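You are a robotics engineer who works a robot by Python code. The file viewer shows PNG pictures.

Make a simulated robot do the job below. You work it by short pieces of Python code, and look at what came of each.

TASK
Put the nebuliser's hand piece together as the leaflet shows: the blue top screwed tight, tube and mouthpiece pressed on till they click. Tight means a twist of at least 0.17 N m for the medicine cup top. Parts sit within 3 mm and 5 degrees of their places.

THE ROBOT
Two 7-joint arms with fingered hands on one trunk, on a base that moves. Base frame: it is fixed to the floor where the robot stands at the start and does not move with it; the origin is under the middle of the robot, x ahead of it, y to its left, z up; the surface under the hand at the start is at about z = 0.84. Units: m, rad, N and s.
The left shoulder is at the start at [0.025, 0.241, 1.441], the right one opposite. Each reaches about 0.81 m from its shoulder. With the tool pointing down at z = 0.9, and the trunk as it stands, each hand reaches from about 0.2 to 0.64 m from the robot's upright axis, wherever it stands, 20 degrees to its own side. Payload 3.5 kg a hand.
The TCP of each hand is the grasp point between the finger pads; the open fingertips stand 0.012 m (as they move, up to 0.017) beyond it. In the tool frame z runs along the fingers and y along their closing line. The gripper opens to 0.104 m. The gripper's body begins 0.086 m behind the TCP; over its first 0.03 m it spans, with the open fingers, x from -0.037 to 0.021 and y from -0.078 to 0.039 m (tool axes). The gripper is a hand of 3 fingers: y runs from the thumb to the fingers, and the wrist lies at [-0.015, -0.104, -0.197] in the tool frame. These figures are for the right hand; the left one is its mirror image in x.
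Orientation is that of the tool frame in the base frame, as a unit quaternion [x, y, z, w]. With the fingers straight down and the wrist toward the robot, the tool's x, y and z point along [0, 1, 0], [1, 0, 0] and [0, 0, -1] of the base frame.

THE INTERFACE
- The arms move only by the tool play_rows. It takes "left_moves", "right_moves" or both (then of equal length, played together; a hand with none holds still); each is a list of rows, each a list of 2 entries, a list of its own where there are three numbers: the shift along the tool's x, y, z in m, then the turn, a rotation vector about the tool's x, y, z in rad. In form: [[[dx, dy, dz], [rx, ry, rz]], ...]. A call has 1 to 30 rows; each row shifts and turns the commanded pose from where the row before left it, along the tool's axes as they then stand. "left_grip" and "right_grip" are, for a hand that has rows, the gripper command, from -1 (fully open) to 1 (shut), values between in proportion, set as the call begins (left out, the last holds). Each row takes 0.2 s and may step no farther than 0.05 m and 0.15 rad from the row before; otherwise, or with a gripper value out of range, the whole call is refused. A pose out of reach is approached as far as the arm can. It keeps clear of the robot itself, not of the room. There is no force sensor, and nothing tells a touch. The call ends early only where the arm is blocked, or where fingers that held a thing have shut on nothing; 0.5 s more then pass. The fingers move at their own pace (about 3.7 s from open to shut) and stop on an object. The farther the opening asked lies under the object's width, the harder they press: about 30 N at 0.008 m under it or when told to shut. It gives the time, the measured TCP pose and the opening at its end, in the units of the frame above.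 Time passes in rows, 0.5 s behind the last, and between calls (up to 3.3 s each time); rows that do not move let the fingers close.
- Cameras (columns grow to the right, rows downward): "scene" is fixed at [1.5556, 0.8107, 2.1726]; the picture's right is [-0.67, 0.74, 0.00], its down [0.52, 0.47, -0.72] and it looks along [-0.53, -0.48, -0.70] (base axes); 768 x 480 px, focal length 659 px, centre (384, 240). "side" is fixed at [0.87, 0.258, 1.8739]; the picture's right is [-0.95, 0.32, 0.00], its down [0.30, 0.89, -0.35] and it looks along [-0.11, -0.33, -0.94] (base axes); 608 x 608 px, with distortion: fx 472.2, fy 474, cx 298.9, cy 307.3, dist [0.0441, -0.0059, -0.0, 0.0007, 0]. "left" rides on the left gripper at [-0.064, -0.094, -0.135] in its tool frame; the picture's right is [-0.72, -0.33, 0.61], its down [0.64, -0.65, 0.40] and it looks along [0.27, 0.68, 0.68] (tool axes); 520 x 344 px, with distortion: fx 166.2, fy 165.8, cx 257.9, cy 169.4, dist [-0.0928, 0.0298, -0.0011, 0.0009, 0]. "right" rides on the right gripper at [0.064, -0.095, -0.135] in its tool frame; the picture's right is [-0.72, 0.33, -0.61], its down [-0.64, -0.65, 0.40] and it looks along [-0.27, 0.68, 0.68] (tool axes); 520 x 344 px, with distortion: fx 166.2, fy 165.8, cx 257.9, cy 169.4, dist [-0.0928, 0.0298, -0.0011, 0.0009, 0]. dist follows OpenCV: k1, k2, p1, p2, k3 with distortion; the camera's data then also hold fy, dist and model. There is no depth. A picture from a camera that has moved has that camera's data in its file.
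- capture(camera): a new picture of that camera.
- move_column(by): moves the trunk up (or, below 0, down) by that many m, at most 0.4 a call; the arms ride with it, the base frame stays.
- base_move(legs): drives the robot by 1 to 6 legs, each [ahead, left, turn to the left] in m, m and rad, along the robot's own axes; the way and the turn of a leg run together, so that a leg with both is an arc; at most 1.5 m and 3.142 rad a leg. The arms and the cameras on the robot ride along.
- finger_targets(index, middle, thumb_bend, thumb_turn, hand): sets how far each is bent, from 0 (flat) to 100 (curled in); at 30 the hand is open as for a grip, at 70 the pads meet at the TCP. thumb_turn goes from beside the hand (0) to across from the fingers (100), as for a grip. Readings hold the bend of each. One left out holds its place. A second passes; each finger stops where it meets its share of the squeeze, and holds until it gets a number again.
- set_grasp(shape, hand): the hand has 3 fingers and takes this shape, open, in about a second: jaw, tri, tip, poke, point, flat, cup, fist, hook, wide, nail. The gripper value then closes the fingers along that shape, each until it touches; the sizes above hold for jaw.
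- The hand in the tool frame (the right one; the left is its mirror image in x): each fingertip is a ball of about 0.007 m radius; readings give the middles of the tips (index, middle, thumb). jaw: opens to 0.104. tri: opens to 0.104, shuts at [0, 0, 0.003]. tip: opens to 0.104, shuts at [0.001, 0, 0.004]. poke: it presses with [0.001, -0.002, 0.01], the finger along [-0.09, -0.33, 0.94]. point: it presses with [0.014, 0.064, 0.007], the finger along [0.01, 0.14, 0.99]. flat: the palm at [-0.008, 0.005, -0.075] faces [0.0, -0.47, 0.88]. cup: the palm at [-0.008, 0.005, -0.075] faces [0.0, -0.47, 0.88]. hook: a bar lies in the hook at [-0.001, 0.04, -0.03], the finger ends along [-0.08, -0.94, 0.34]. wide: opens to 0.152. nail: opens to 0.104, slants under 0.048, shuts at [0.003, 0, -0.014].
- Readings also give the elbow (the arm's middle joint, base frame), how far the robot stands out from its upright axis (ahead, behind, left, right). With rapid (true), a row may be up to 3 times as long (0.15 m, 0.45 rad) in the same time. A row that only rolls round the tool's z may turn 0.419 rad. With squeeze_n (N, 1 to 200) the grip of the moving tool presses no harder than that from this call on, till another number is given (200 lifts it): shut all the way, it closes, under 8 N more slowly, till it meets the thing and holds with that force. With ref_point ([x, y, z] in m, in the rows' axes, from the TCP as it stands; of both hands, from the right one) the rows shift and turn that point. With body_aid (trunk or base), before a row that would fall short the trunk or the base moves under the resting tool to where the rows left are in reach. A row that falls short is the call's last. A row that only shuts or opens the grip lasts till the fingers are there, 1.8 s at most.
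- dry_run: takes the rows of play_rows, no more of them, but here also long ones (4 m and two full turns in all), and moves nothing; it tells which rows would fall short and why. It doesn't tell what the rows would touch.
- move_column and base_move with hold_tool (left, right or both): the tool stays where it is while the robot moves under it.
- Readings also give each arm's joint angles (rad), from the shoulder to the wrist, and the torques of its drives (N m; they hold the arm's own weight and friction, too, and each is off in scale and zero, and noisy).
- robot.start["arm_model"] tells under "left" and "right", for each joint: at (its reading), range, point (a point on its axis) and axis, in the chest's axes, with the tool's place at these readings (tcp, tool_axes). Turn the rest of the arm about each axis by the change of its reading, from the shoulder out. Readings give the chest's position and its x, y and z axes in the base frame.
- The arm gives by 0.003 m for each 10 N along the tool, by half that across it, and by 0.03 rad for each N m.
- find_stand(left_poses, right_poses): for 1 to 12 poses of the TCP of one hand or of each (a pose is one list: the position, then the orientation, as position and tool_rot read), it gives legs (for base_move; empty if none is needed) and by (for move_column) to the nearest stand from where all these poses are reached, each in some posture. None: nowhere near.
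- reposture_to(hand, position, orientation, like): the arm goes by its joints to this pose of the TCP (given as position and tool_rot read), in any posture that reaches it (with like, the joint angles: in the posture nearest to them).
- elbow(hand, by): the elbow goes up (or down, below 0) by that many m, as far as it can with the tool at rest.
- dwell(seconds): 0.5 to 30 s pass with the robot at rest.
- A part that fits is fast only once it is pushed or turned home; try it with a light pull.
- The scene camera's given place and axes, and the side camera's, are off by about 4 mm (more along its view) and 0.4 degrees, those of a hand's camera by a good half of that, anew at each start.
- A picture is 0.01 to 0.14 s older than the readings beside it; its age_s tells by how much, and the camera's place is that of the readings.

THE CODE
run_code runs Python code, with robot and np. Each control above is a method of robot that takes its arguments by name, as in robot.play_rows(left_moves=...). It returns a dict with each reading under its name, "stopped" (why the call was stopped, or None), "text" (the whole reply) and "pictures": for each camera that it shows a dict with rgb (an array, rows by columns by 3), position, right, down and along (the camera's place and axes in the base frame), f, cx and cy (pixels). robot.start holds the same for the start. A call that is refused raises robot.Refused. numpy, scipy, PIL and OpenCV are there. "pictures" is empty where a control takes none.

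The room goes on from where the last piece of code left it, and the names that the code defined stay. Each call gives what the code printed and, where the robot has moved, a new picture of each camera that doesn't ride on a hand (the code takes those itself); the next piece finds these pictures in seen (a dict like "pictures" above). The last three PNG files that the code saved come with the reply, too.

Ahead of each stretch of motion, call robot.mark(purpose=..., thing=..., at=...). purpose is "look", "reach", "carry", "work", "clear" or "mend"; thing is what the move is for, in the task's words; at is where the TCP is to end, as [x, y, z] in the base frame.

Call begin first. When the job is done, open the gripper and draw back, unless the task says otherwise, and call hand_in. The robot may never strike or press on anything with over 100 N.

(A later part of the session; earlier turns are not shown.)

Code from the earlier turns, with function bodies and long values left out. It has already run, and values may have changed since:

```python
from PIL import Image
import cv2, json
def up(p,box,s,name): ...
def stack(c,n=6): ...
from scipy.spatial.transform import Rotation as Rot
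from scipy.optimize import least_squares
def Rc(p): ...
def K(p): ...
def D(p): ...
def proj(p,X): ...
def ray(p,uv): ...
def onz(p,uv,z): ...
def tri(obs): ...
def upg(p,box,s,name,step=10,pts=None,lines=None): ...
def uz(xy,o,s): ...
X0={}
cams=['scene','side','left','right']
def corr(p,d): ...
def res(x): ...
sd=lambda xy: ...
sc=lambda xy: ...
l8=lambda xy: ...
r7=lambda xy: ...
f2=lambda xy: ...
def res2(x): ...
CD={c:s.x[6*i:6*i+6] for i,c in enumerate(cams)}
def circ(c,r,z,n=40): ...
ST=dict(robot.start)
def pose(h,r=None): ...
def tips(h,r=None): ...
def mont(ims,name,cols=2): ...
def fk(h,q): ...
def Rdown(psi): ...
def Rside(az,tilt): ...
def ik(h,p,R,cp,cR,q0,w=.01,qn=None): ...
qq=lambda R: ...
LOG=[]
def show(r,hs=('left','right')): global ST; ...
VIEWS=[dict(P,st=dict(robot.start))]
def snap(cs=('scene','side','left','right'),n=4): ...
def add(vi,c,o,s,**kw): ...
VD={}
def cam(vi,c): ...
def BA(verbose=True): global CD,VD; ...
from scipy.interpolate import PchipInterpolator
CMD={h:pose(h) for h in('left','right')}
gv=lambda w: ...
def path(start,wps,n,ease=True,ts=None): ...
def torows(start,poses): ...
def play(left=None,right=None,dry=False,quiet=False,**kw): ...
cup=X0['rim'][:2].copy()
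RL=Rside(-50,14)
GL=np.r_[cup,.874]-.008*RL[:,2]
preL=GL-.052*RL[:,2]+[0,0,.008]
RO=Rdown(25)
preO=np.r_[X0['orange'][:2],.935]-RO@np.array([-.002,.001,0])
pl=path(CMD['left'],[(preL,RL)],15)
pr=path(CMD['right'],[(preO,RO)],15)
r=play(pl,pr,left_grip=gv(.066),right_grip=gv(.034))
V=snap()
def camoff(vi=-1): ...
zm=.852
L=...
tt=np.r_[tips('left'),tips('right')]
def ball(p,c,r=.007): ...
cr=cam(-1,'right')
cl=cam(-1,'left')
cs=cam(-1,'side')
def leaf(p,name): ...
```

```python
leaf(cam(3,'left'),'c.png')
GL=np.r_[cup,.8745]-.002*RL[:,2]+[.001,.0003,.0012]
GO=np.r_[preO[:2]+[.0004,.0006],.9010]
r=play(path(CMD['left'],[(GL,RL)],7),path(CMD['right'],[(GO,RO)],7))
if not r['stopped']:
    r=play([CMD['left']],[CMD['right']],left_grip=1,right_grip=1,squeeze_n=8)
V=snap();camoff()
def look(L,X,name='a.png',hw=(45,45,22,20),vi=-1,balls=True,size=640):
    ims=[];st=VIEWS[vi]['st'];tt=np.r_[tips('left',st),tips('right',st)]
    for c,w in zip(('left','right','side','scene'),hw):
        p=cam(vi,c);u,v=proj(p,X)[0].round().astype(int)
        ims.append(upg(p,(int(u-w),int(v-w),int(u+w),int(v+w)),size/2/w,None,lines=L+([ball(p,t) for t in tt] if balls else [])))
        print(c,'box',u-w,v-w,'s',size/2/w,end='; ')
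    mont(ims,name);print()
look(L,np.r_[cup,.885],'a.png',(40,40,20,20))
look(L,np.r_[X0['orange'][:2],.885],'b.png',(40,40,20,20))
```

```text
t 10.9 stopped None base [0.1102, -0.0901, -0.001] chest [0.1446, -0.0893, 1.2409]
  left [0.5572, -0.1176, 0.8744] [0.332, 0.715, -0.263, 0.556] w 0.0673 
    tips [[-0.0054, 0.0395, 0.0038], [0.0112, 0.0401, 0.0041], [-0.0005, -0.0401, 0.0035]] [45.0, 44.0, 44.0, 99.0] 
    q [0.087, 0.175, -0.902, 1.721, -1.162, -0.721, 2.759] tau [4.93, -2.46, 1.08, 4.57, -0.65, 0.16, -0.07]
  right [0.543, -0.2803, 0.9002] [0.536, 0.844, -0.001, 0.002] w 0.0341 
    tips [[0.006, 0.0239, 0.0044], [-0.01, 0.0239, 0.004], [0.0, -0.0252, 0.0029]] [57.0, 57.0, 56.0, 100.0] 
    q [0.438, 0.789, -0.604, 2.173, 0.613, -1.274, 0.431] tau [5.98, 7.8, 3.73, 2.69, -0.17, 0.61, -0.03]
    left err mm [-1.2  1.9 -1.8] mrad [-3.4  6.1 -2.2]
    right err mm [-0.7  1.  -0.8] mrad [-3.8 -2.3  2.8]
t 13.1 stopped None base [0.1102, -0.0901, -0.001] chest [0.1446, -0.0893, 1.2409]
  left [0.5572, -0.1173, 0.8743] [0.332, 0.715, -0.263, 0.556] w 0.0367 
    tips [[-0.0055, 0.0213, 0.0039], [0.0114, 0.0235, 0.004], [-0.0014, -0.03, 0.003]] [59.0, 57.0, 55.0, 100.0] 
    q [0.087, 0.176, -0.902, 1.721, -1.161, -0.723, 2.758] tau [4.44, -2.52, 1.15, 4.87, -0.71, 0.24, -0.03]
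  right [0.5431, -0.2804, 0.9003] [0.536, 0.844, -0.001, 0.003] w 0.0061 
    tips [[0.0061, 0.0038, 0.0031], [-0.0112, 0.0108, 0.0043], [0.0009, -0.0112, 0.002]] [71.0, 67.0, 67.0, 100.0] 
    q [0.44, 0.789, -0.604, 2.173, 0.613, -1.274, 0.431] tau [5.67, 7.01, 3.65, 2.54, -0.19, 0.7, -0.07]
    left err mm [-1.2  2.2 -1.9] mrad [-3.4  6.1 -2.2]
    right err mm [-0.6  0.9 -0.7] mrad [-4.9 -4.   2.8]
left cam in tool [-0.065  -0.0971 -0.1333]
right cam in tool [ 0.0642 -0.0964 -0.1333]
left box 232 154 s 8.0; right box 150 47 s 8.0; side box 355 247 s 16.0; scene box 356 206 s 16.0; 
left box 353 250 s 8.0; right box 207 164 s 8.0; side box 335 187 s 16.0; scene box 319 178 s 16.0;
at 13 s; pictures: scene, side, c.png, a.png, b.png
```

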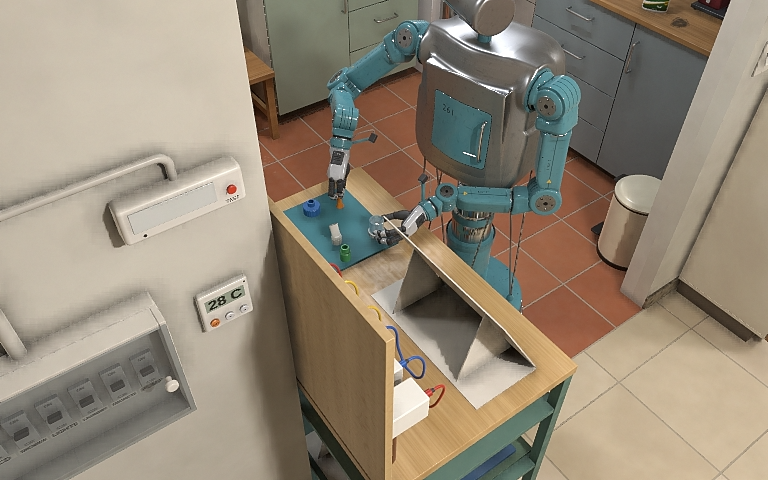

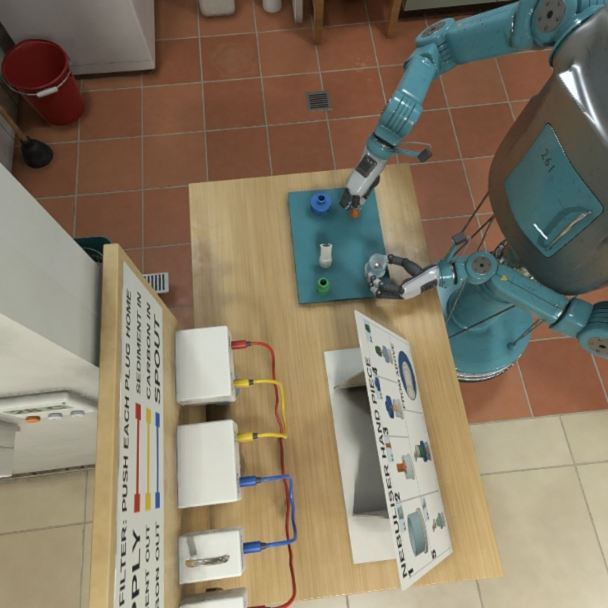

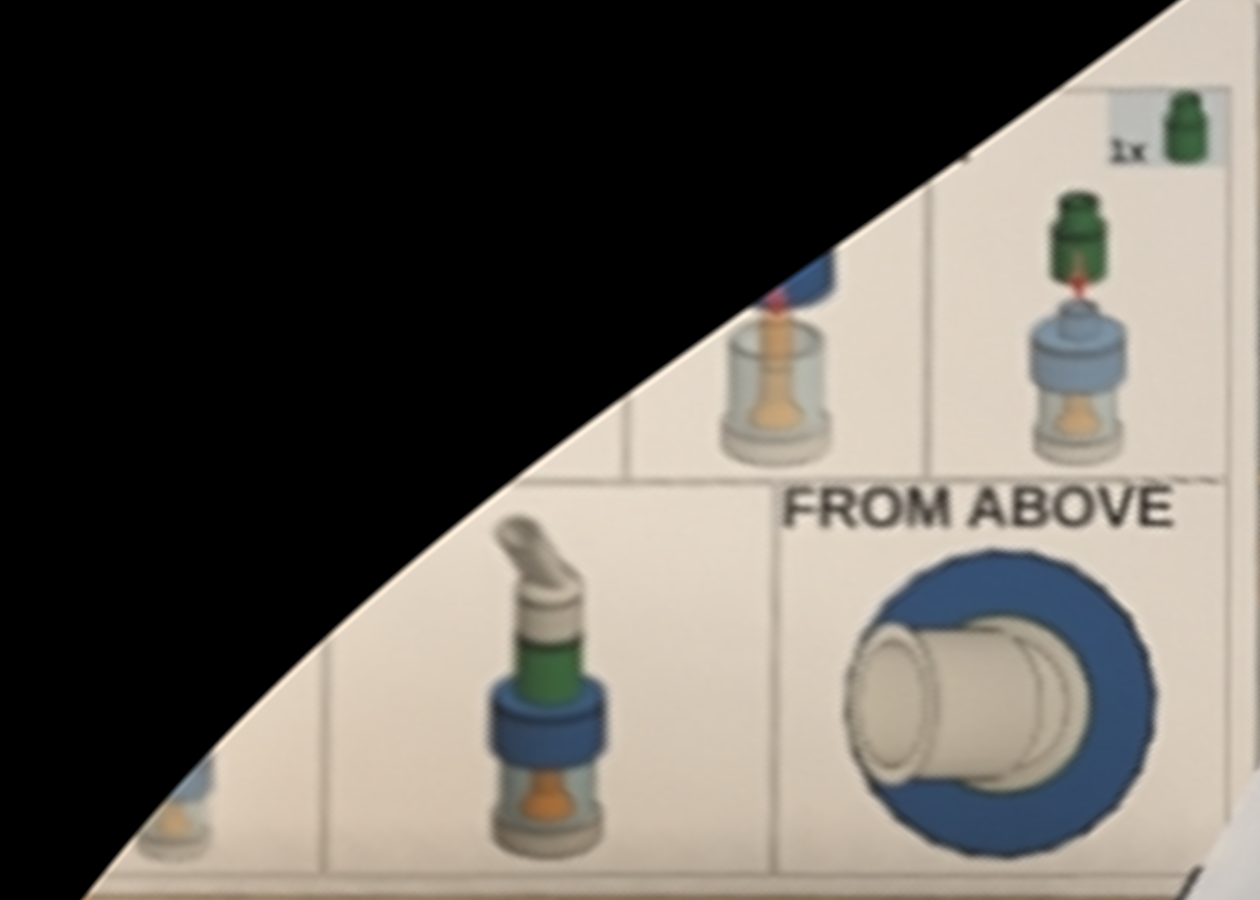

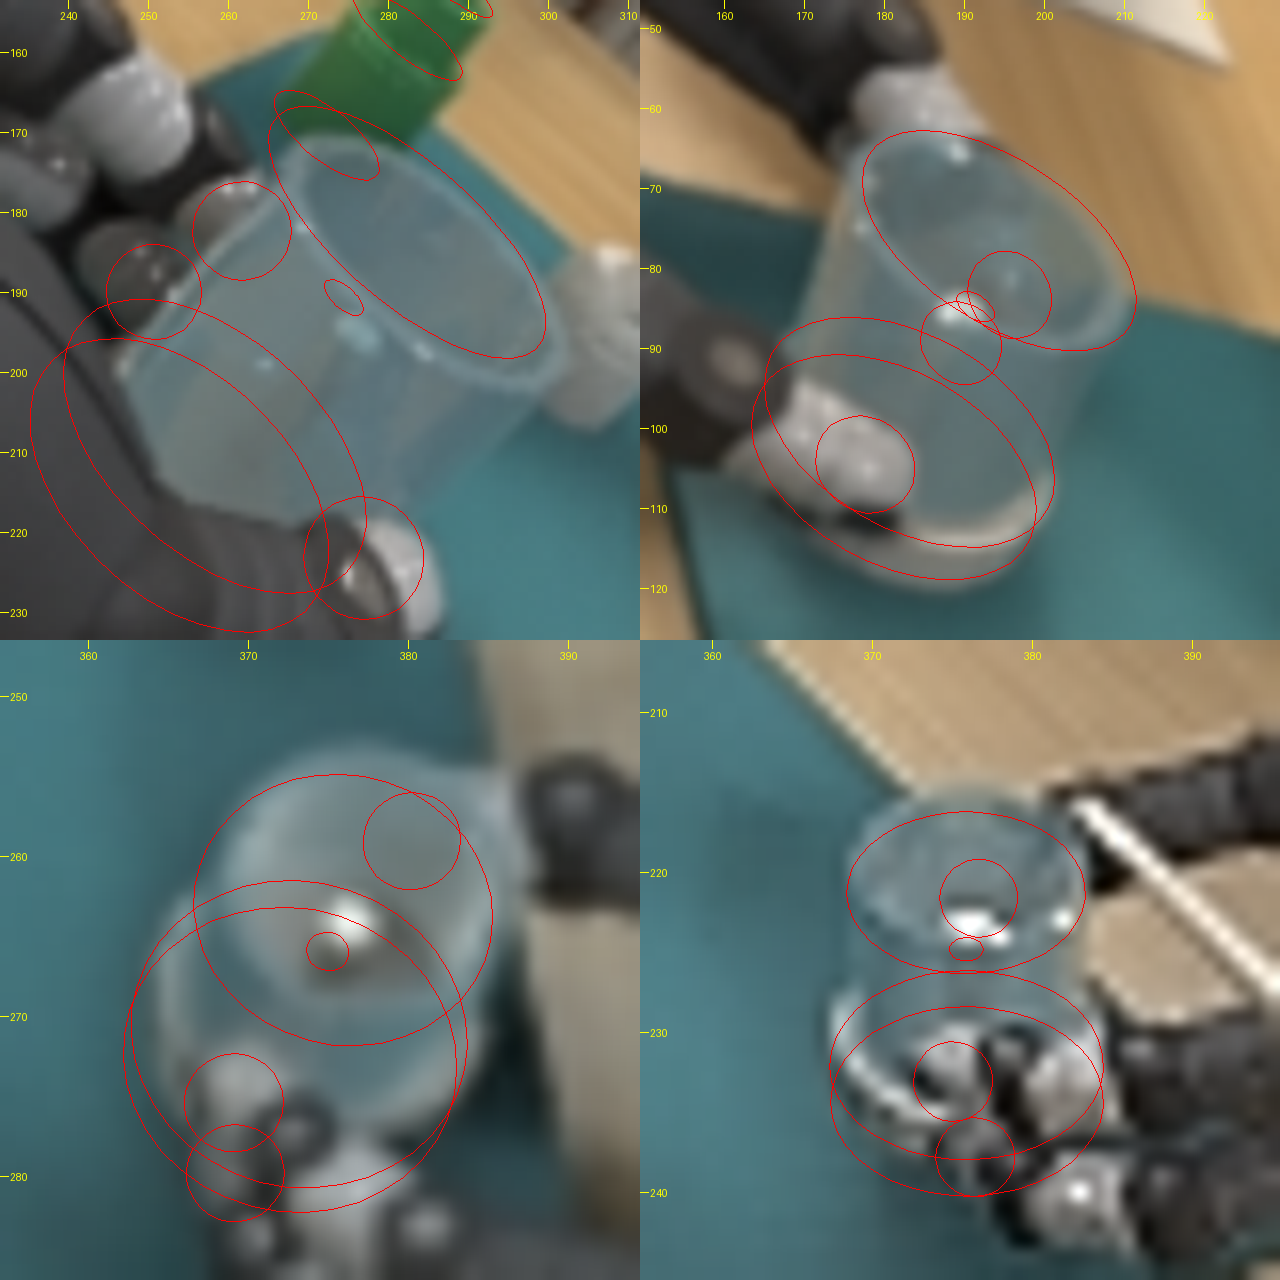

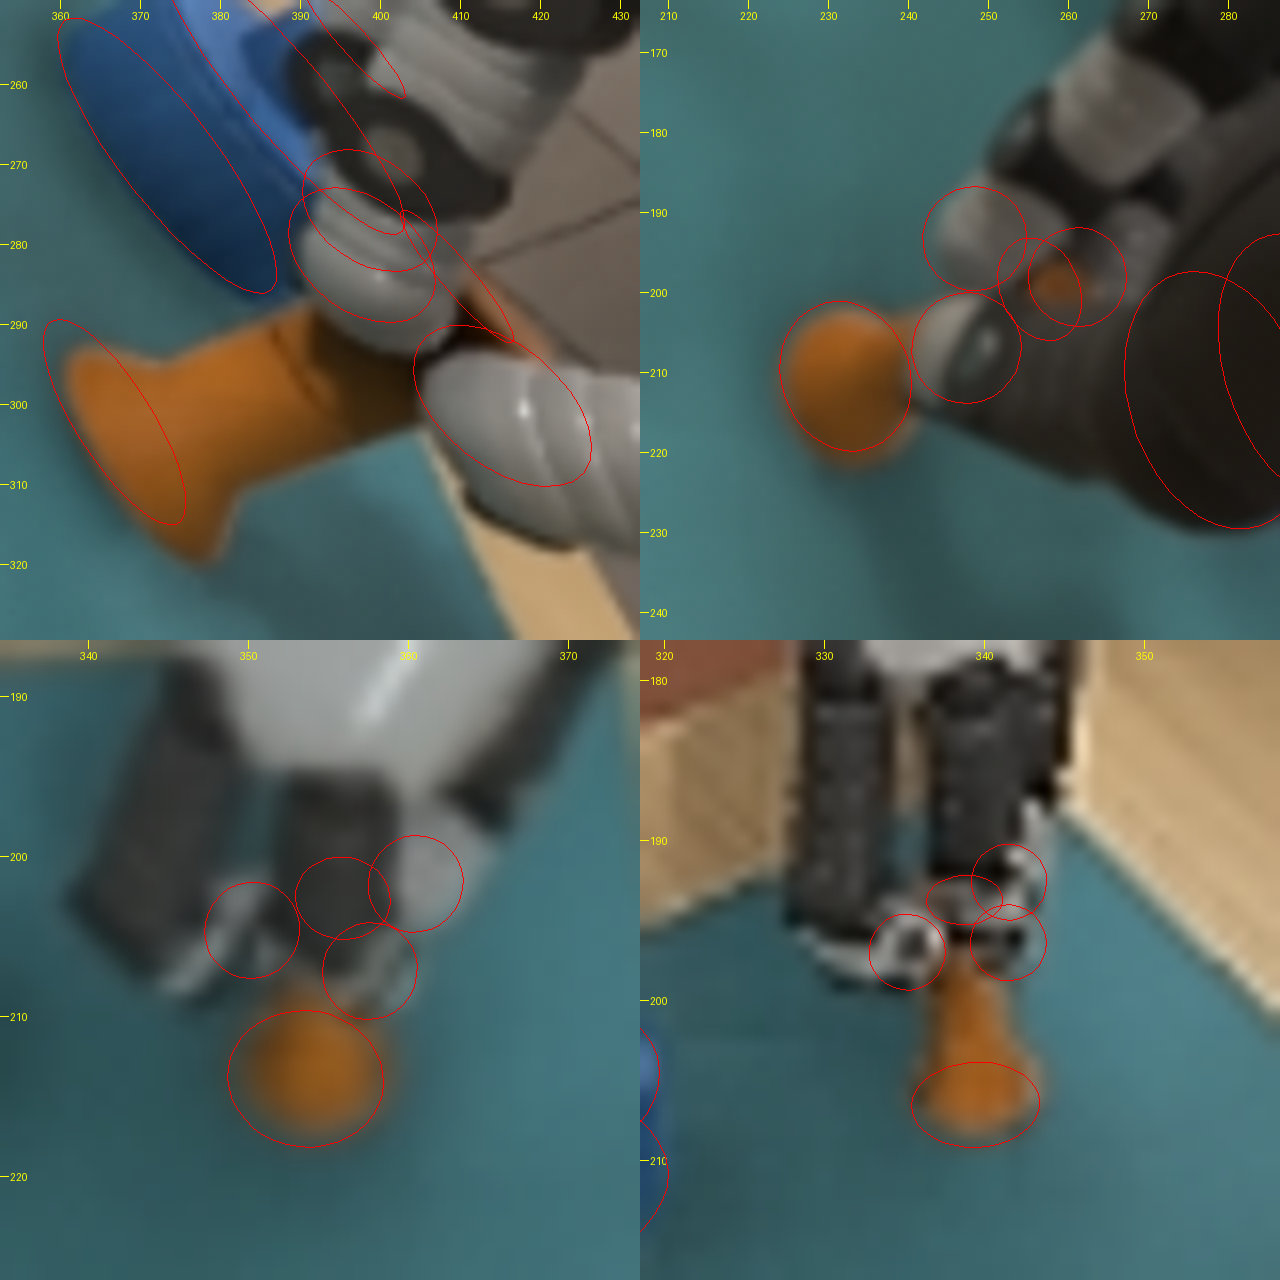

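```python
from scipy.ndimage import map_coordinates, gaussian_filter1d
PROF={'orange':[(.012,0),(.012,.001),(.007,.010),(.007,.050)],
'blue':[(.0255,0),(.0255,.025),(.0105,.0255),(.0105,.0385),(.0098,.0405)],
'green':[(.0145,0),(.0145,.030),(.011,.0305),(.011,.043),(.0103,.045)],
'cup':[(.0245,0),(.0245,.010),(.021,.0102),(.021,.051)]}
def frame(x):
    z=np.array([x[3],x[4],1.]);z/=np.linalg.norm(z);a=np.cross([0,1,0],z);a/=np.linalg.norm(a);return np.c_[a,np.cross(z,a),z]
def wire(n,x,prof=None):
    F=frame(x);return [x[:3]+circ((0,0),r,h)@F.T for r,h in (prof or PROF[n])]
def iscol(n,c):
    r,g,b=c
    if n=='orange':return r>1.3*g and r>2*b and r>45
    if n=='blue':return b>1.25*g and b>1.45*r and b>35
    if n=='green':return g>1.3*r and g>1.25*b and g>35
    if n=='mouth':return min(c)>85 and r>=b*.93 and r<1.3*b
    return True
def sil(p,n,x,prof):
    # silhouette samples: (segment, fraction, angle), pixel, normal
    F=frame(x);th=np.linspace(0,2*np.pi,72,endpoint=False)
    C=[proj(p,x[:3]+np.c_[r*np.cos(th),r*np.sin(th),np.full(72,h)]@F.T) for r,h in prof]
    H=[];out=[]
    for i in range(len(prof)-1):
        pts=np.r_[C[i],C[i+1]].astype(np.float32);idx=cv2.convexHull(pts,returnPoints=False).ravel();H.append((pts,idx))
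    for i,(pts,idx) in enumerate(H):
        cen=pts.mean(0);acc=0
        for a,b in zip(idx,np.roll(idx,-1)):
            d=pts[b]-pts[a];l=np.linalg.norm(d)
            if l<1e-6:continue
            nn=np.array([d[1],-d[0]])/l
            if nn@(pts[a]-cen)<0:nn=-nn
            while acc<l:
                t=acc/l;acc+=1.2;q=pts[a]+t*d
                if any(j!=i and cv2.pointPolygonTest(H[j][0][H[j][1]],(float(q[0]),float(q[1])),True)>(0.02 if j>i else -0.02) for j in range(len(H))):continue
                out.append((i+a//72,th[a%72],i+b//72,th[b%72],t,q[0],q[1],nn[0],nn[1]))
            acc-=l
    return np.array(out)
def pts3(S,x,prof):
    pr=np.array(prof);F=frame(x)
    def e(i,t): i=i.astype(int);return np.c_[pr[i,0]*np.cos(t),pr[i,0]*np.sin(t),pr[i,1]]
    return x[:3]+(e(S[:,0],S[:,1])*(1-S[:,4:5])+e(S[:,2],S[:,3])*S[:,4:5])@F.T
def edges(p,n,S,rng,mask=None,ming=2.5):
    img=p['rgb'].astype(float);ts=np.arange(-rng-2.5,rng+2.51,.1);keep=[];tg=[]
    U=S[:,5:6]+S[:,7:8]*ts;W=S[:,6:7]+S[:,8:9]*ts
    pr=np.stack([map_coordinates(img[...,k],[W,U],order=3,mode='nearest') for k in range(3)],-1)
    g=gaussian_filter1d(pr,4,axis=1,order=1)*10
    gl=g@np.array([.3,.59,.11]);G=np.sqrt(gl**2+.25*((g-gl[...,None])**2).sum(-1))
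    for k in range(len(S)):
        if U[k].min()<0 or W[k].min()<0 or U[k].max()>img.shape[1]-1 or W[k].max()>img.shape[0]-1:continue
        if mask is not None and not mask(S[k,5],S[k,6]):continue
        gg=G[k]*np.exp(-.5*(ts/(rng*1.2))**2);gg[np.abs(ts)>rng]=0
        cand=[j for j in range(1,len(ts)-1) if G[k,j]>=G[k,j-1] and G[k,j]>G[k,j+1] and gg[j]>0]
        if not cand:continue
        j=max(cand,key=lambda j:gg[j])
        if G[k,j]<ming or not iscol(n,pr[k,j-20]):continue
        keep.append(k);tg.append(S[k,5:7]+S[k,7:9]*ts[j])
    return S[keep],np.array(tg).reshape(-1,2)
OBJ={n:np.r_[X0[n][:2],zm,0,0] for n in('orange','blue','green')};OBJ['cup']=np.r_[cup,zm,0,0]
def fit(views,sig,masks={},rngs=(4,2.5,1.5,1.2),camsig=(.0008,.0015),shape=None,skip=()):
    # sig: name -> 5 prior sigmas ; shape: (p0,sig,fn) fn(p)->dict of profiles
    ns=list(sig);x0=np.concatenate([OBJ[n] for n in ns]+[np.zeros(6) for v in views])
    sg=np.concatenate([sig[n] for n in ns]+[np.repeat(camsig,3)*(1 if v[1] in('left','right') else .4) for v in views])
    k0=5*len(ns);k1=k0+6*len(views)
    if shape: x0=np.r_[x0,shape[0]];sg=np.r_[sg,shape[1]]
    x=x0.copy()
    cm=lambda x,j:corr(VIEWS[views[j][0]][views[j][1]],CD[views[j][1]]+x[k0+6*j:k0+6*j+6])
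    pf=lambda x:{**PROF,**(shape[2](x[k1:]) if shape else {})}
    for rng in rngs:
        E=[]
        for j,v in enumerate(views):
            p=cm(x,j)
            for i,n in enumerate(ns):
                if (v[1],n) in skip or (v[0],v[1],n) in skip:continue
                xc=Rc(p)@(x[5*i:5*i+3]-p['position'])
                if xc[2]<.55*np.hypot(*xc[:2]):continue
                S=sil(p,n,x[5*i:5*i+5],pf(x)[n]);S,T=edges(p,n,S,rng*(1 if v[1] in('left','right') else .7),masks.get((v[1],n)))
                if len(S):E.append((j,i,n,S,T))
        def f(y,parts=False):
            x_=x0+y*sg;cs=[cm(x_,j) for j in range(len(views))];PF=pf(x_)
            es=[((proj(cs[j],pts3(S,x_[5*i:5*i+5],PF[n]))-T)*S[:,7:9]).sum(1) for j,i,n,S,T in E]
            if parts:return es
            e=np.concatenate(es);c=rng/3.5
            return np.r_[y,np.sign(e)*np.sqrt(c*c*np.log1p((e/c)**2))/.5]
        s=least_squares(f,(x-x0)/sg,max_nfev=12);x=x0+s.x*sg
    cov=np.linalg.inv(s.jac.T@s.jac)*np.outer(sg,sg);sd_=np.sqrt(np.diag(cov))
    for i,n in enumerate(ns):
        OBJ[n]=x[5*i:5*i+5].copy();print(n,OBJ[n][:3].round(4),'tilt deg',np.degrees(OBJ[n][3:]).round(1),'sd',(sd_[5*i:5*i+3]*1000).round(2),np.degrees(sd_[5*i+3:5*i+5]).round(1))
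    for j,v in enumerate(views):VD[v]=x[k0+6*j:k0+6*j+6].copy()
    print([(views[j][0],views[j][1][:2],n[:2],len(e),round(float(np.median(e)),2),round(float(np.median(abs(e))),2)) for (j,i,n,S,T),e in zip(E,f(s.x,True))])
    global EDG;EDG={}
    for j,i,n,S,T in E:EDG.setdefault(views[j],[]).extend(T.tolist())
    if shape:PROF.update(shape[2](x[k1:]));print('shape',(x[k1:]*1000).round(2),(sd_[k1:]*1000).round(2))
def shp(p):
    return {'orange':[(p[0],0),(p[0],.001),(p[1],p[2]),(p[1],p[3])],
    'blue':[(p[4],0),(p[4],p[5]),(p[6],p[5]+.0005),(p[6],p[7]-.002),(p[6]-.0007,p[7])],
    'green':[(p[8],0),(p[8],p[9]),(p[10],p[9]+.0005),(p[10],p[11]-.002),(p[10]-.0007,p[11])],
    'cup':[(p[12],0),(p[12],p[13]),(p[14],p[13]+.0002),(p[14],p[15])]}
p0=np.array([12,7,10,50,25.5,25,10.5,40.5,14.5,30,11,45,24.5,10,21,51])/1000
fr=np.array([.002,.002,.0004,1e-4,1e-4])
fit([(0,'side'),(0,'scene'),(2,'left'),(2,'right'),(3,'left'),(3,'right')],{n:fr for n in OBJ},rngs=(2,1.5,1.2),shape=(p0,np.full(16,.001),shp))
HOME={n:OBJ[n].copy() for n in OBJ}
V=snap();vi=len(VIEWS)-1
print('diff',[np.abs(V[c]['rgb'].astype(float)-VIEWS[-2][c]['rgb']).max() for c in cams])
OBJ['cup'][:2]+=[-.0035,-.003];OBJ['orange'][:2]+=[-.001,-.003]
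free=np.array([.01,.01,.01,.15,.15]);fixd=np.array([.0002,.0002,.0002,1e-4,1e-4])
allv=lambda vi:[(vi,c) for c in cams]
fit(allv(vi),{'cup':np.array([.01,.01,.001,.03,.03]),'orange':free,'blue':fixd,'green':fixd})
W=lambda *ns:sum([wire(n,OBJ[n]) for n in ns],[])
look(W(*OBJ),np.r_[cup,.885],'a.png',(40,40,20,20),balls=False)
look(W(*OBJ),np.r_[X0['orange'][:2],.885],'b.png',(40,40,20,20),balls=False)
```

```text
orange [ 0.5452 -0.2831  0.8521] tilt deg [0. 0.] sd [0.36 0.37 0.24] [0. 0.]
blue [ 0.6165 -0.329   0.8517] tilt deg [-0.  0.] sd [0.39 0.4  0.25] [0. 0.]
green [ 0.6863 -0.1197  0.8519] tilt deg [-0.  0.] sd [0.42 0.37 0.26] [0. 0.]
cup [ 0.5588 -0.1208  0.8526] tilt deg [ 0. -0.] sd [0.36 0.35 0.24] [0. 0.]
[(0, 'si', 'or', 40, 0.19, 0.19), (0, 'si', 'bl', 58, 0.03, 0.15), (0, 'si', 'gr', 34, -0.14, 0.31), (0, 'si', 'cu', 56, 0.04, 0.14), (0, 'sc', 'or', 36, 0.03, 0.14), (0, 'sc', 'bl', 49, 0.03, 0.15), (0, 'sc', 'gr', 38, -0.08, 0.21), (0, 'sc', 'cu', 58, 0.06, 0.15), (2, 'le', 'or', 120, 0.0, 0.1), (2, 'le', 'bl', 125, 0.0, 0.2), (2, 'le', 'gr', 56, 0.1, 0.21), (2, 'le', 'cu', 105, 0.02, 0.11), (2, 'ri', 'or', 71, 0.08, 0.1), (2, 'ri', 'bl', 86, -0.04, 0.11), (2, 'ri', 'gr', 79, 0.0, 0.12), (2, 'ri', 'cu', 154, -0.02, 0.11), (3, 'le', 'or', 99, -0.1, 0.13), (3, 'le', 'bl', 78, 0.02, 0.17), (3, 'le', 'gr', 58, 0.02, 0.15), (3, 'le', 'cu', 113, 0.01, 0.18), (3, 'ri', 'or', 71, -0.03, 0.13), (3, 'ri', 'bl', 20, 0.09, 0.3), (3, 'ri', 'gr', 59, 0.06, 0.14), (3, 'ri', 'cu', 103, -0.03, 0.17)]
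shape [12.08  6.91 10.85 50.18 25.18 25.45  9.95 39.47 14.31 29.73 10.6  43.16
 23.96 11.44 20.92 51.07] [0.08 0.05 0.55 0.19 0.08 0.25 0.38 0.34 0.1  0.43 0.17 0.3  0.09 0.47
 0.07 0.19]
diff [np.float64(4.0), np.float64(4.0), np.float64(6.0), np.float64(4.0)]
cup [ 0.5549 -0.1245  0.8531] tilt deg [-0.6  1.2] sd [0.28 0.25 0.23] [0.4 0.3]
orange [ 0.5429 -0.2844  0.853 ] tilt deg [ 1.1 -2.3] sd [0.28 0.28 0.27] [0.5 0.5]
blue [ 0.6164 -0.3291  0.8517] tilt deg [-0.  0.] sd [0.17 0.17 0.18] [0. 0.]
green [ 0.6863 -0.1196  0.8519] tilt deg [-0.  0.] sd [0.17 0.16 0.17] [0. 0.]
[(5, 'sc', 'cu', 55, -0.01, 0.22), (5, 'sc', 'or', 23, 0.03, 0.18), (5, 'sc', 'bl', 49, 0.02, 0.14), (5, 'sc', 'gr', 39, 0.02, 0.16), (5, 'si', 'cu', 50, -0.01, 0.28), (5, 'si', 'or', 16, 0.23, 0.27), (5, 'si', 'bl', 58, 0.01, 0.18), (5, 'si', 'gr', 35, -0.08, 0.35), (5, 'le', 'cu', 109, -0.02, 0.24), (5, 'le', 'or', 85, -0.01, 0.1), (5, 'le', 'bl', 70, 0.01, 0.13), (5, 'le', 'gr', 54, -0.01, 0.16), (5, 'ri', 'cu', 120, 0.0, 0.17), (5, 'ri', 'or', 45, -0.02, 0.12), (5, 'ri', 'bl', 8, -0.49, 0.49), (5, 'ri', 'gr', 62, 0.06, 0.1)]
left box 232 155 s 8.0; right box 151 47 s 8.0; side box 355 247 s 16.0; scene box 356 206 s 16.0; 
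left box 354 252 s 8.0; right box 208 164 s 8.0; side box 335 187 s 16.0; scene box 319 178 s 16.0;
at 13 s; pictures: a.png, b.png
```

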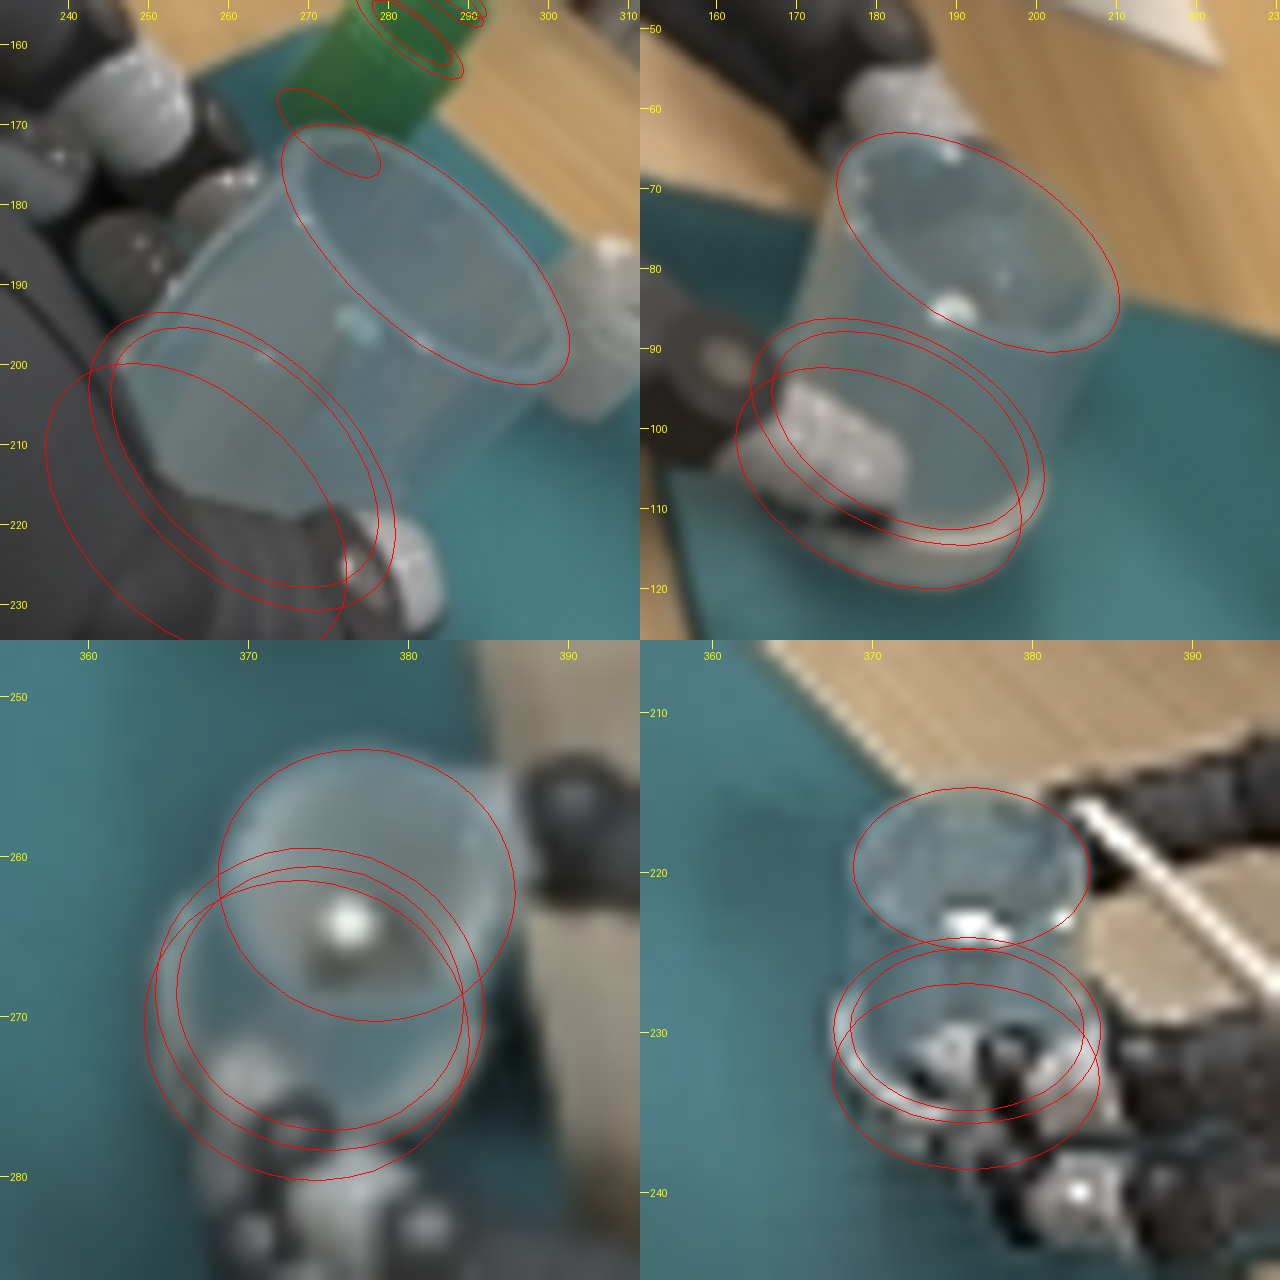

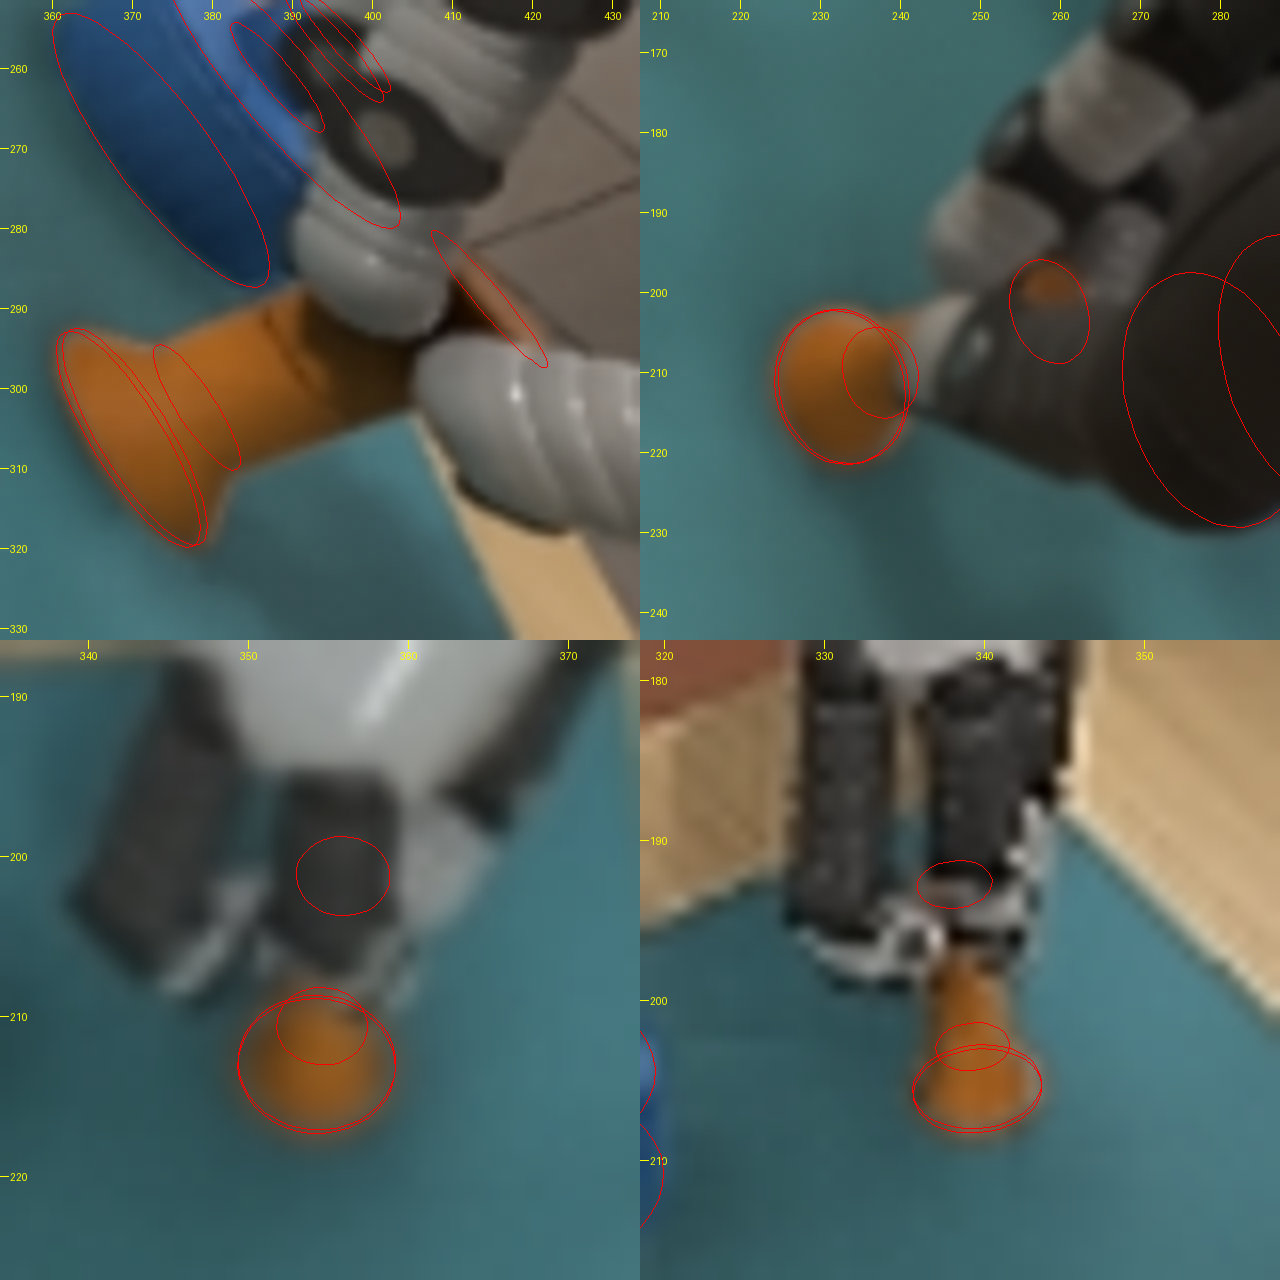

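```python
def aim(n,base,axis=(0,0,1),yaw=0,obj=None,cmd=None):
    x=OBJ[n] if obj is None else obj;p,R=cmd or CMD['right'];a=frame(x)[:,2];b=np.array(axis,float);b/=np.linalg.norm(b)
    dR=(Rot.from_rotvec(b*np.radians(yaw))*Rot.from_rotvec(np.cross(a,b))).as_matrix()
    return np.array(base)+dR@(p-x[:3]),dR@R
def ride(n,c0,c1):
    x=OBJ[n];dR=c1[1]@c0[1].T;a=dR@frame(x)[:,2];OBJ[n]=np.r_[c1[0]+dR@(x[:3]-c0[0]),a[:2]/a[2]]
at=lambda n,h:OBJ[n][:3]+h*frame(OBJ[n])[:,2]
c0=CMD['right'];T=aim('orange',np.r_[at('cup',.037)[:2],.912],yaw=30)
w1=(c0[0]+[0,.003,.035],c0[1]);mid=(.45*c0[0]+.55*T[0],Rdown(42));mid[0][2]=T[0][2]+.016
pr=path(c0,[w1,mid,T],15)
robot.mark(purpose='carry',thing='orange insert',at=[float(T[0][0]),float(T[0][1]),.916])
r=play(right=pr);ride('orange',c0,T)
V=snap();vi=len(VIEWS)-1;camoff()
cupS=np.array([.002,.002,.0005,.02,.02])
fit(allv(vi),{'cup':cupS,'orange':free,'blue':fixd,'green':fixd})
print('noz',at('cup',.037))
look(W('cup','orange')+wire('cup',OBJ['cup'],[(.003,.037)]),np.r_[cup,.905],'a.png',(50,40,20,20),balls=False)
```

```text
t 16.3 stopped stopped in row 14 (right hand): the held thing left the tool; the commanded pose is now the measured one base [0.1102, -0.0901, -0.001] chest [0.1446, -0.0895, 1.2409]
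  right [0.5521, -0.1349, 0.9664] [0.322, 0.947, -0.006, 0.016] w 0.0 
    tips [[0.0061, 0.0036, 0.0042], [-0.011, 0.0022, 0.0025], [-0.0004, -0.0056, 0.0025]] [70.0, 71.0, 70.0, 100.0] 
    q [0.826, 0.442, -0.826, 2.033, 0.789, -1.459, 0.169] tau [7.87, 0.33, 3.49, 2.54, -0.14, 0.6, -0.02]
    right err mm [  0.2 -15.4   6.6] mrad [  5.4   9.8 -44.7]
time: 16.3
left_position: [0.5572, -0.1174, 0.8742]
left_tool_rot: [0.332, 0.715, -0.263, 0.556]
left_grip_width: 0.0367
left_shape: jaw
left_bend: [60.0, 58.0, 55.0, 100.0]
left_fingertips: [[-0.0055, 0.0213, 0.0039], [0.0106, 0.0239, 0.0025], [-0.001, -0.0314, 0.0037]]
left_joint angles: [0.087, 0.176, -0.902, 1.721, -1.161, -0.723, 2.758]
left_joint torques: [4.27, -2.03, 1.15, 4.72, -0.75, 0.27, -0.04]
left_elbow: [0.178, 0.1861, 0.9364]
right_position: [0.5521, -0.1349, 0.9664]
right_tool_rot: [0.322, 0.947, -0.006, 0.016]
right_grip_width: 0.0
right_shape: jaw
right_bend: [70.0, 71.0, 70.0, 100.0]
right_fingertips: [[0.0061, 0.0036, 0.0042], [-0.011, 0.0022, 0.0025], [-0.0004, -0.0056, 0.0025]]
right_joint angles: [0.826, 0.442, -0.826, 2.033, 0.789, -1.459, 0.169]
right_joint torques: [7.87, 0.33, 3.49, 2.54, -0.14, 0.6, -0.02]
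right_elbow: [0.3693, -0.4388, 1.0404]
right joints allow a turn about the tool's z of: [1.047, -3.316]
trunk travel left (down, up): [-0.335, 0.419]
robot x, y, heading: [0.1102, -0.0901, -0.001]
stands out: [0.485, 0.24, 0.336, 0.422]
chest position: [0.1446, -0.0895, 1.2409]
chest axes: [[0.9949, 0.0, -0.1013], [0.0, 1.0, 0.0001], [0.1013, -0.0001, 0.9949]]
stopped in row 14 (right hand): the held thing left the tool; the commanded pose is now the measured one
left cam in tool [-0.0651 -0.0972 -0.1333]
right cam in tool [ 0.0653 -0.0951 -0.1329]
cup [ 0.5546 -0.125   0.8531] tilt deg [-0.9  1. ] sd [0.3  0.24 0.23] [0.4 0.2]
orange [ 0.5546 -0.1237  0.912 ] tilt deg [ 0. -0.] sd [10. 10. 10.] [8.6 8.6]
blue [ 0.6164 -0.3291  0.8517] tilt deg [-0.  0.] sd [0.17 0.17 0.18] [0. 0.]
green [ 0.6863 -0.1196  0.852 ] tilt deg [-0.  0.] sd [0.18 0.17 0.18] [0. 0.]
[(6, 'sc', 'cu', 54, -0.07, 0.22), (6, 'sc', 'bl', 49, -0.03, 0.15), (6, 'sc', 'gr', 39, -0.1, 0.2), (6, 'si', 'cu', 54, 0.01, 0.3), (6, 'si', 'bl', 58, 0.02, 0.14), (6, 'si', 'gr', 34, -0.06, 0.31), (6, 'le', 'cu', 108, 0.03, 0.15), (6, 'le', 'bl', 113, -0.19, 0.19), (6, 'le', 'gr', 54, 0.0, 0.21), (6, 'ri', 'cu', 98, -0.08, 0.12), (6, 'ri', 'bl', 39, 0.02, 0.13)]
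noz [ 0.55406384 -0.12429487  0.89007721]
left box 234 131 s 6.4; right box 188 161 s 8.0; side box 356 243 s 16.0; scene box 356 201 s 16.0;
at 16 s; pictures: scene, side, a.png
```

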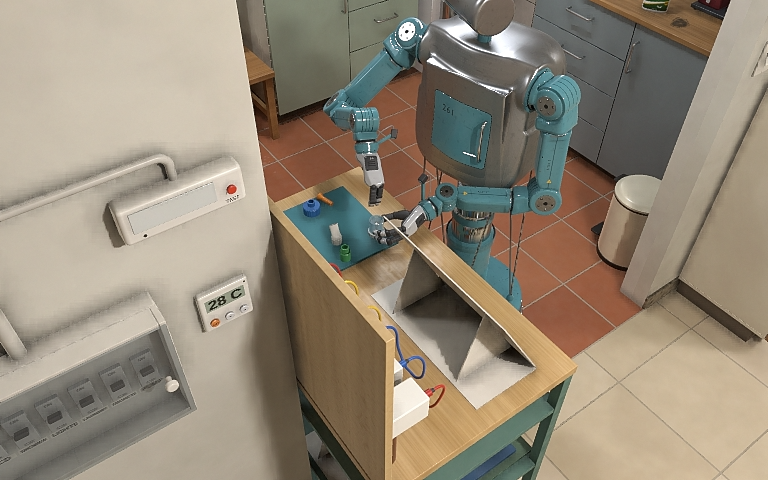

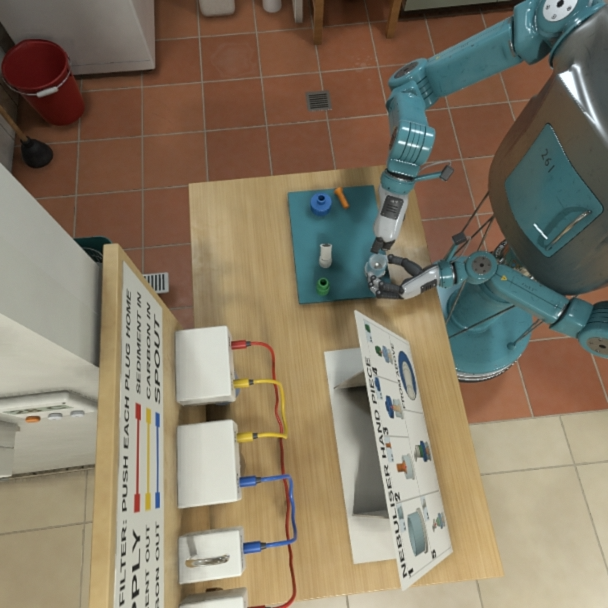

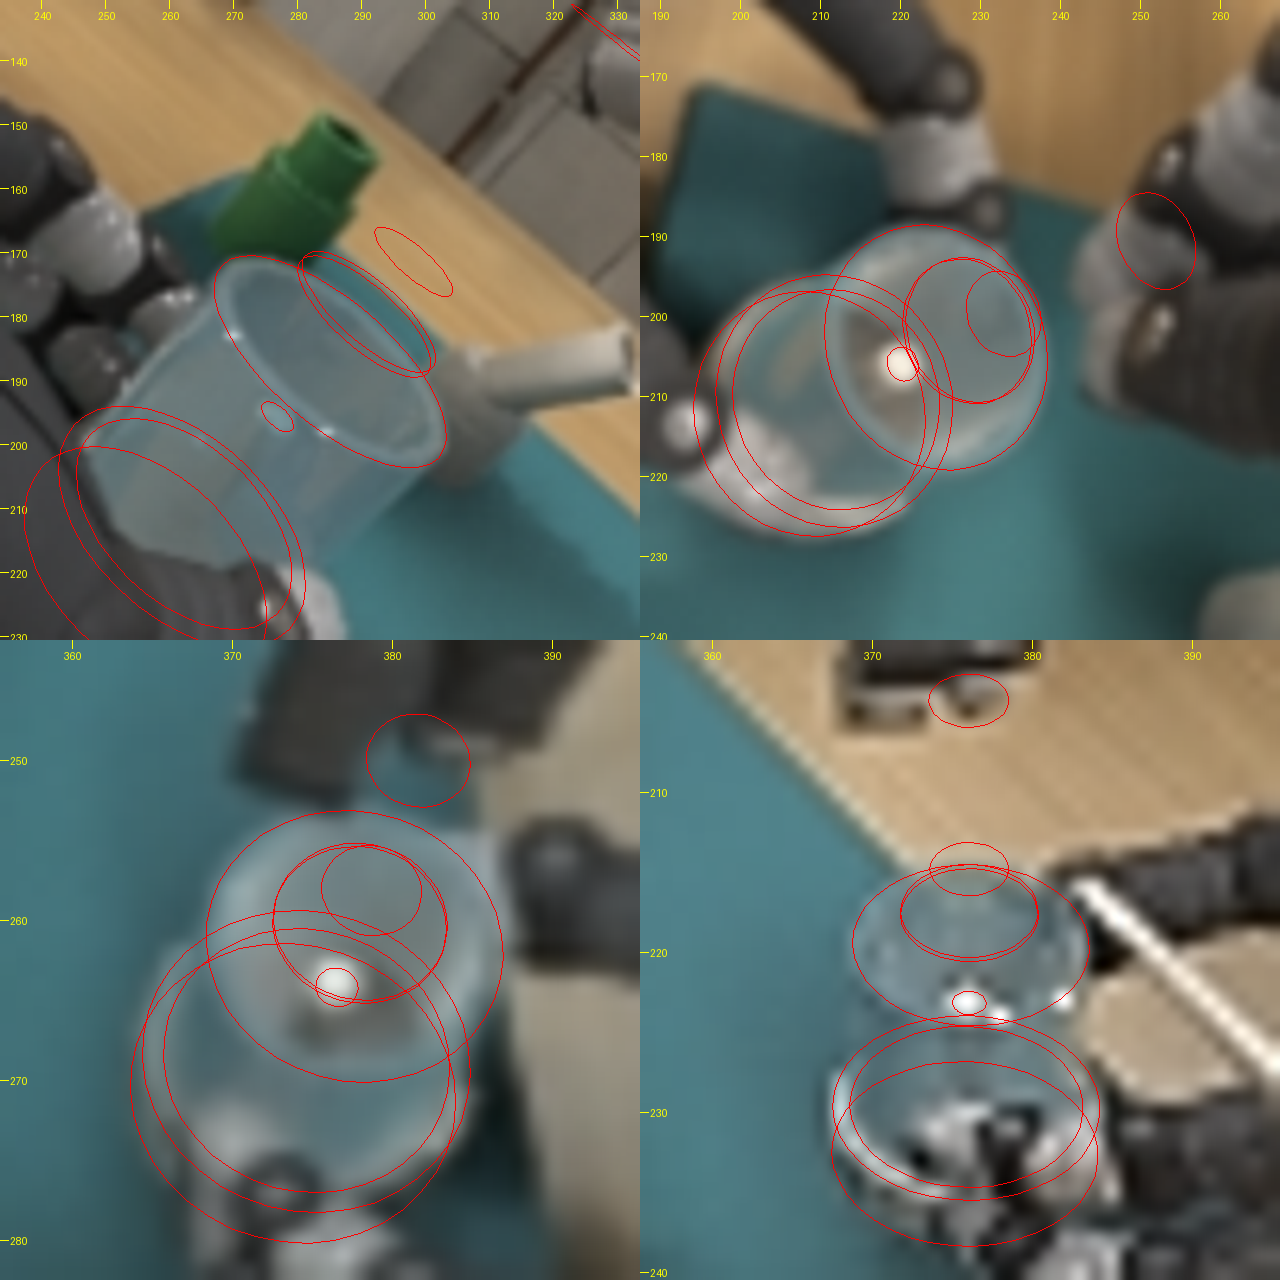

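```python
def frame(x): return Rot.from_rotvec([-x[4],x[3],0]).as_matrix()
def tilt2(a):
    a=np.array(a,float)/np.linalg.norm(a);h=np.hypot(a[0],a[1]);return a[:2]/max(h,1e-9)*np.arctan2(h,a[2])
def ride(n,c0,c1):
    x=OBJ[n];dR=c1[1]@c0[1].T;OBJ[n]=np.r_[c1[0]+dR@(x[:3]-c0[0]),tilt2(dR@frame(x)[:,2])]
CMD['right']=pose('right')
b=onz(cam(-1,'side'),(338.5,189),.864);t=onz(cam(-1,'side'),(346,206.5),.859);print(b,t,np.linalg.norm(t-b))
OBJ['orange']=np.r_[b,tilt2(t-b)]
V=snap();vi=len(VIEWS)-1
print('diff',[np.abs(V[c]['rgb'].astype(float)-VIEWS[-2][c]['rgb']).max() for c in cams])
fit(allv(vi),{'cup':cupS,'orange':free*[1,1,.1,1,1],'blue':np.array([.002,.002,.0002,1e-4,1e-4]),'green':fixd})
print(at('orange',0),at('orange',.05),frame(OBJ['orange'])[:,2])
look(W('blue','orange'),at('orange',.025),'a.png',(40,40,20,20),balls=False)
up(V['right'],(0,0,520,344),2,'b.png')
```

```text
[ 0.55948177 -0.35559056  0.864     ] [ 0.55768583 -0.30561615  0.859     ] 0.05025601282263675
diff [np.float64(4.0), np.float64(4.0), np.float64(4.0), np.float64(16.0)]
cup [ 0.5544 -0.125   0.8531] tilt deg [-0.9  1.1] sd [0.36 0.28 0.23] [0.4 0.2]
orange [ 0.5619 -0.3547  0.8626] tilt deg [-8.8 93.9] sd [0.36 0.44 0.27] [0.5 0.4]
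blue [ 0.6162 -0.3291  0.8517] tilt deg [-0.  0.] sd [0.33 0.32 0.17] [0. 0.]
green [ 0.6862 -0.1196  0.8521] tilt deg [-0.  0.] sd [0.19 0.18 0.18] [0. 0.]
[(7, 'sc', 'cu', 55, -0.08, 0.23), (7, 'sc', 'or', 26, 0.16, 0.17), (7, 'sc', 'bl', 50, -0.01, 0.16), (7, 'sc', 'gr', 39, -0.06, 0.26), (7, 'si', 'cu', 56, 0.02, 0.31), (7, 'si', 'or', 39, 0.24, 0.24), (7, 'si', 'bl', 58, -0.01, 0.12), (7, 'si', 'gr', 34, -0.09, 0.31), (7, 'le', 'cu', 112, 0.01, 0.18), (7, 'le', 'or', 107, -0.06, 0.13), (7, 'le', 'bl', 113, -0.19, 0.2), (7, 'le', 'gr', 54, 0.0, 0.19), (7, 'ri', 'cu', 98, -0.07, 0.14), (7, 'ri', 'bl', 39, 0.02, 0.11)]
[ 0.56188794 -0.35468518  0.86257481] [ 0.5572272  -0.30504541  0.85881043] [-0.09321486  0.99279543 -0.07528762]
left box 359 269 s 8.0; right box 190 347 s 8.0; side box 322 178 s 16.0; scene box 305 180 s 16.0;
at 16 s; pictures: a.png, b.png
```

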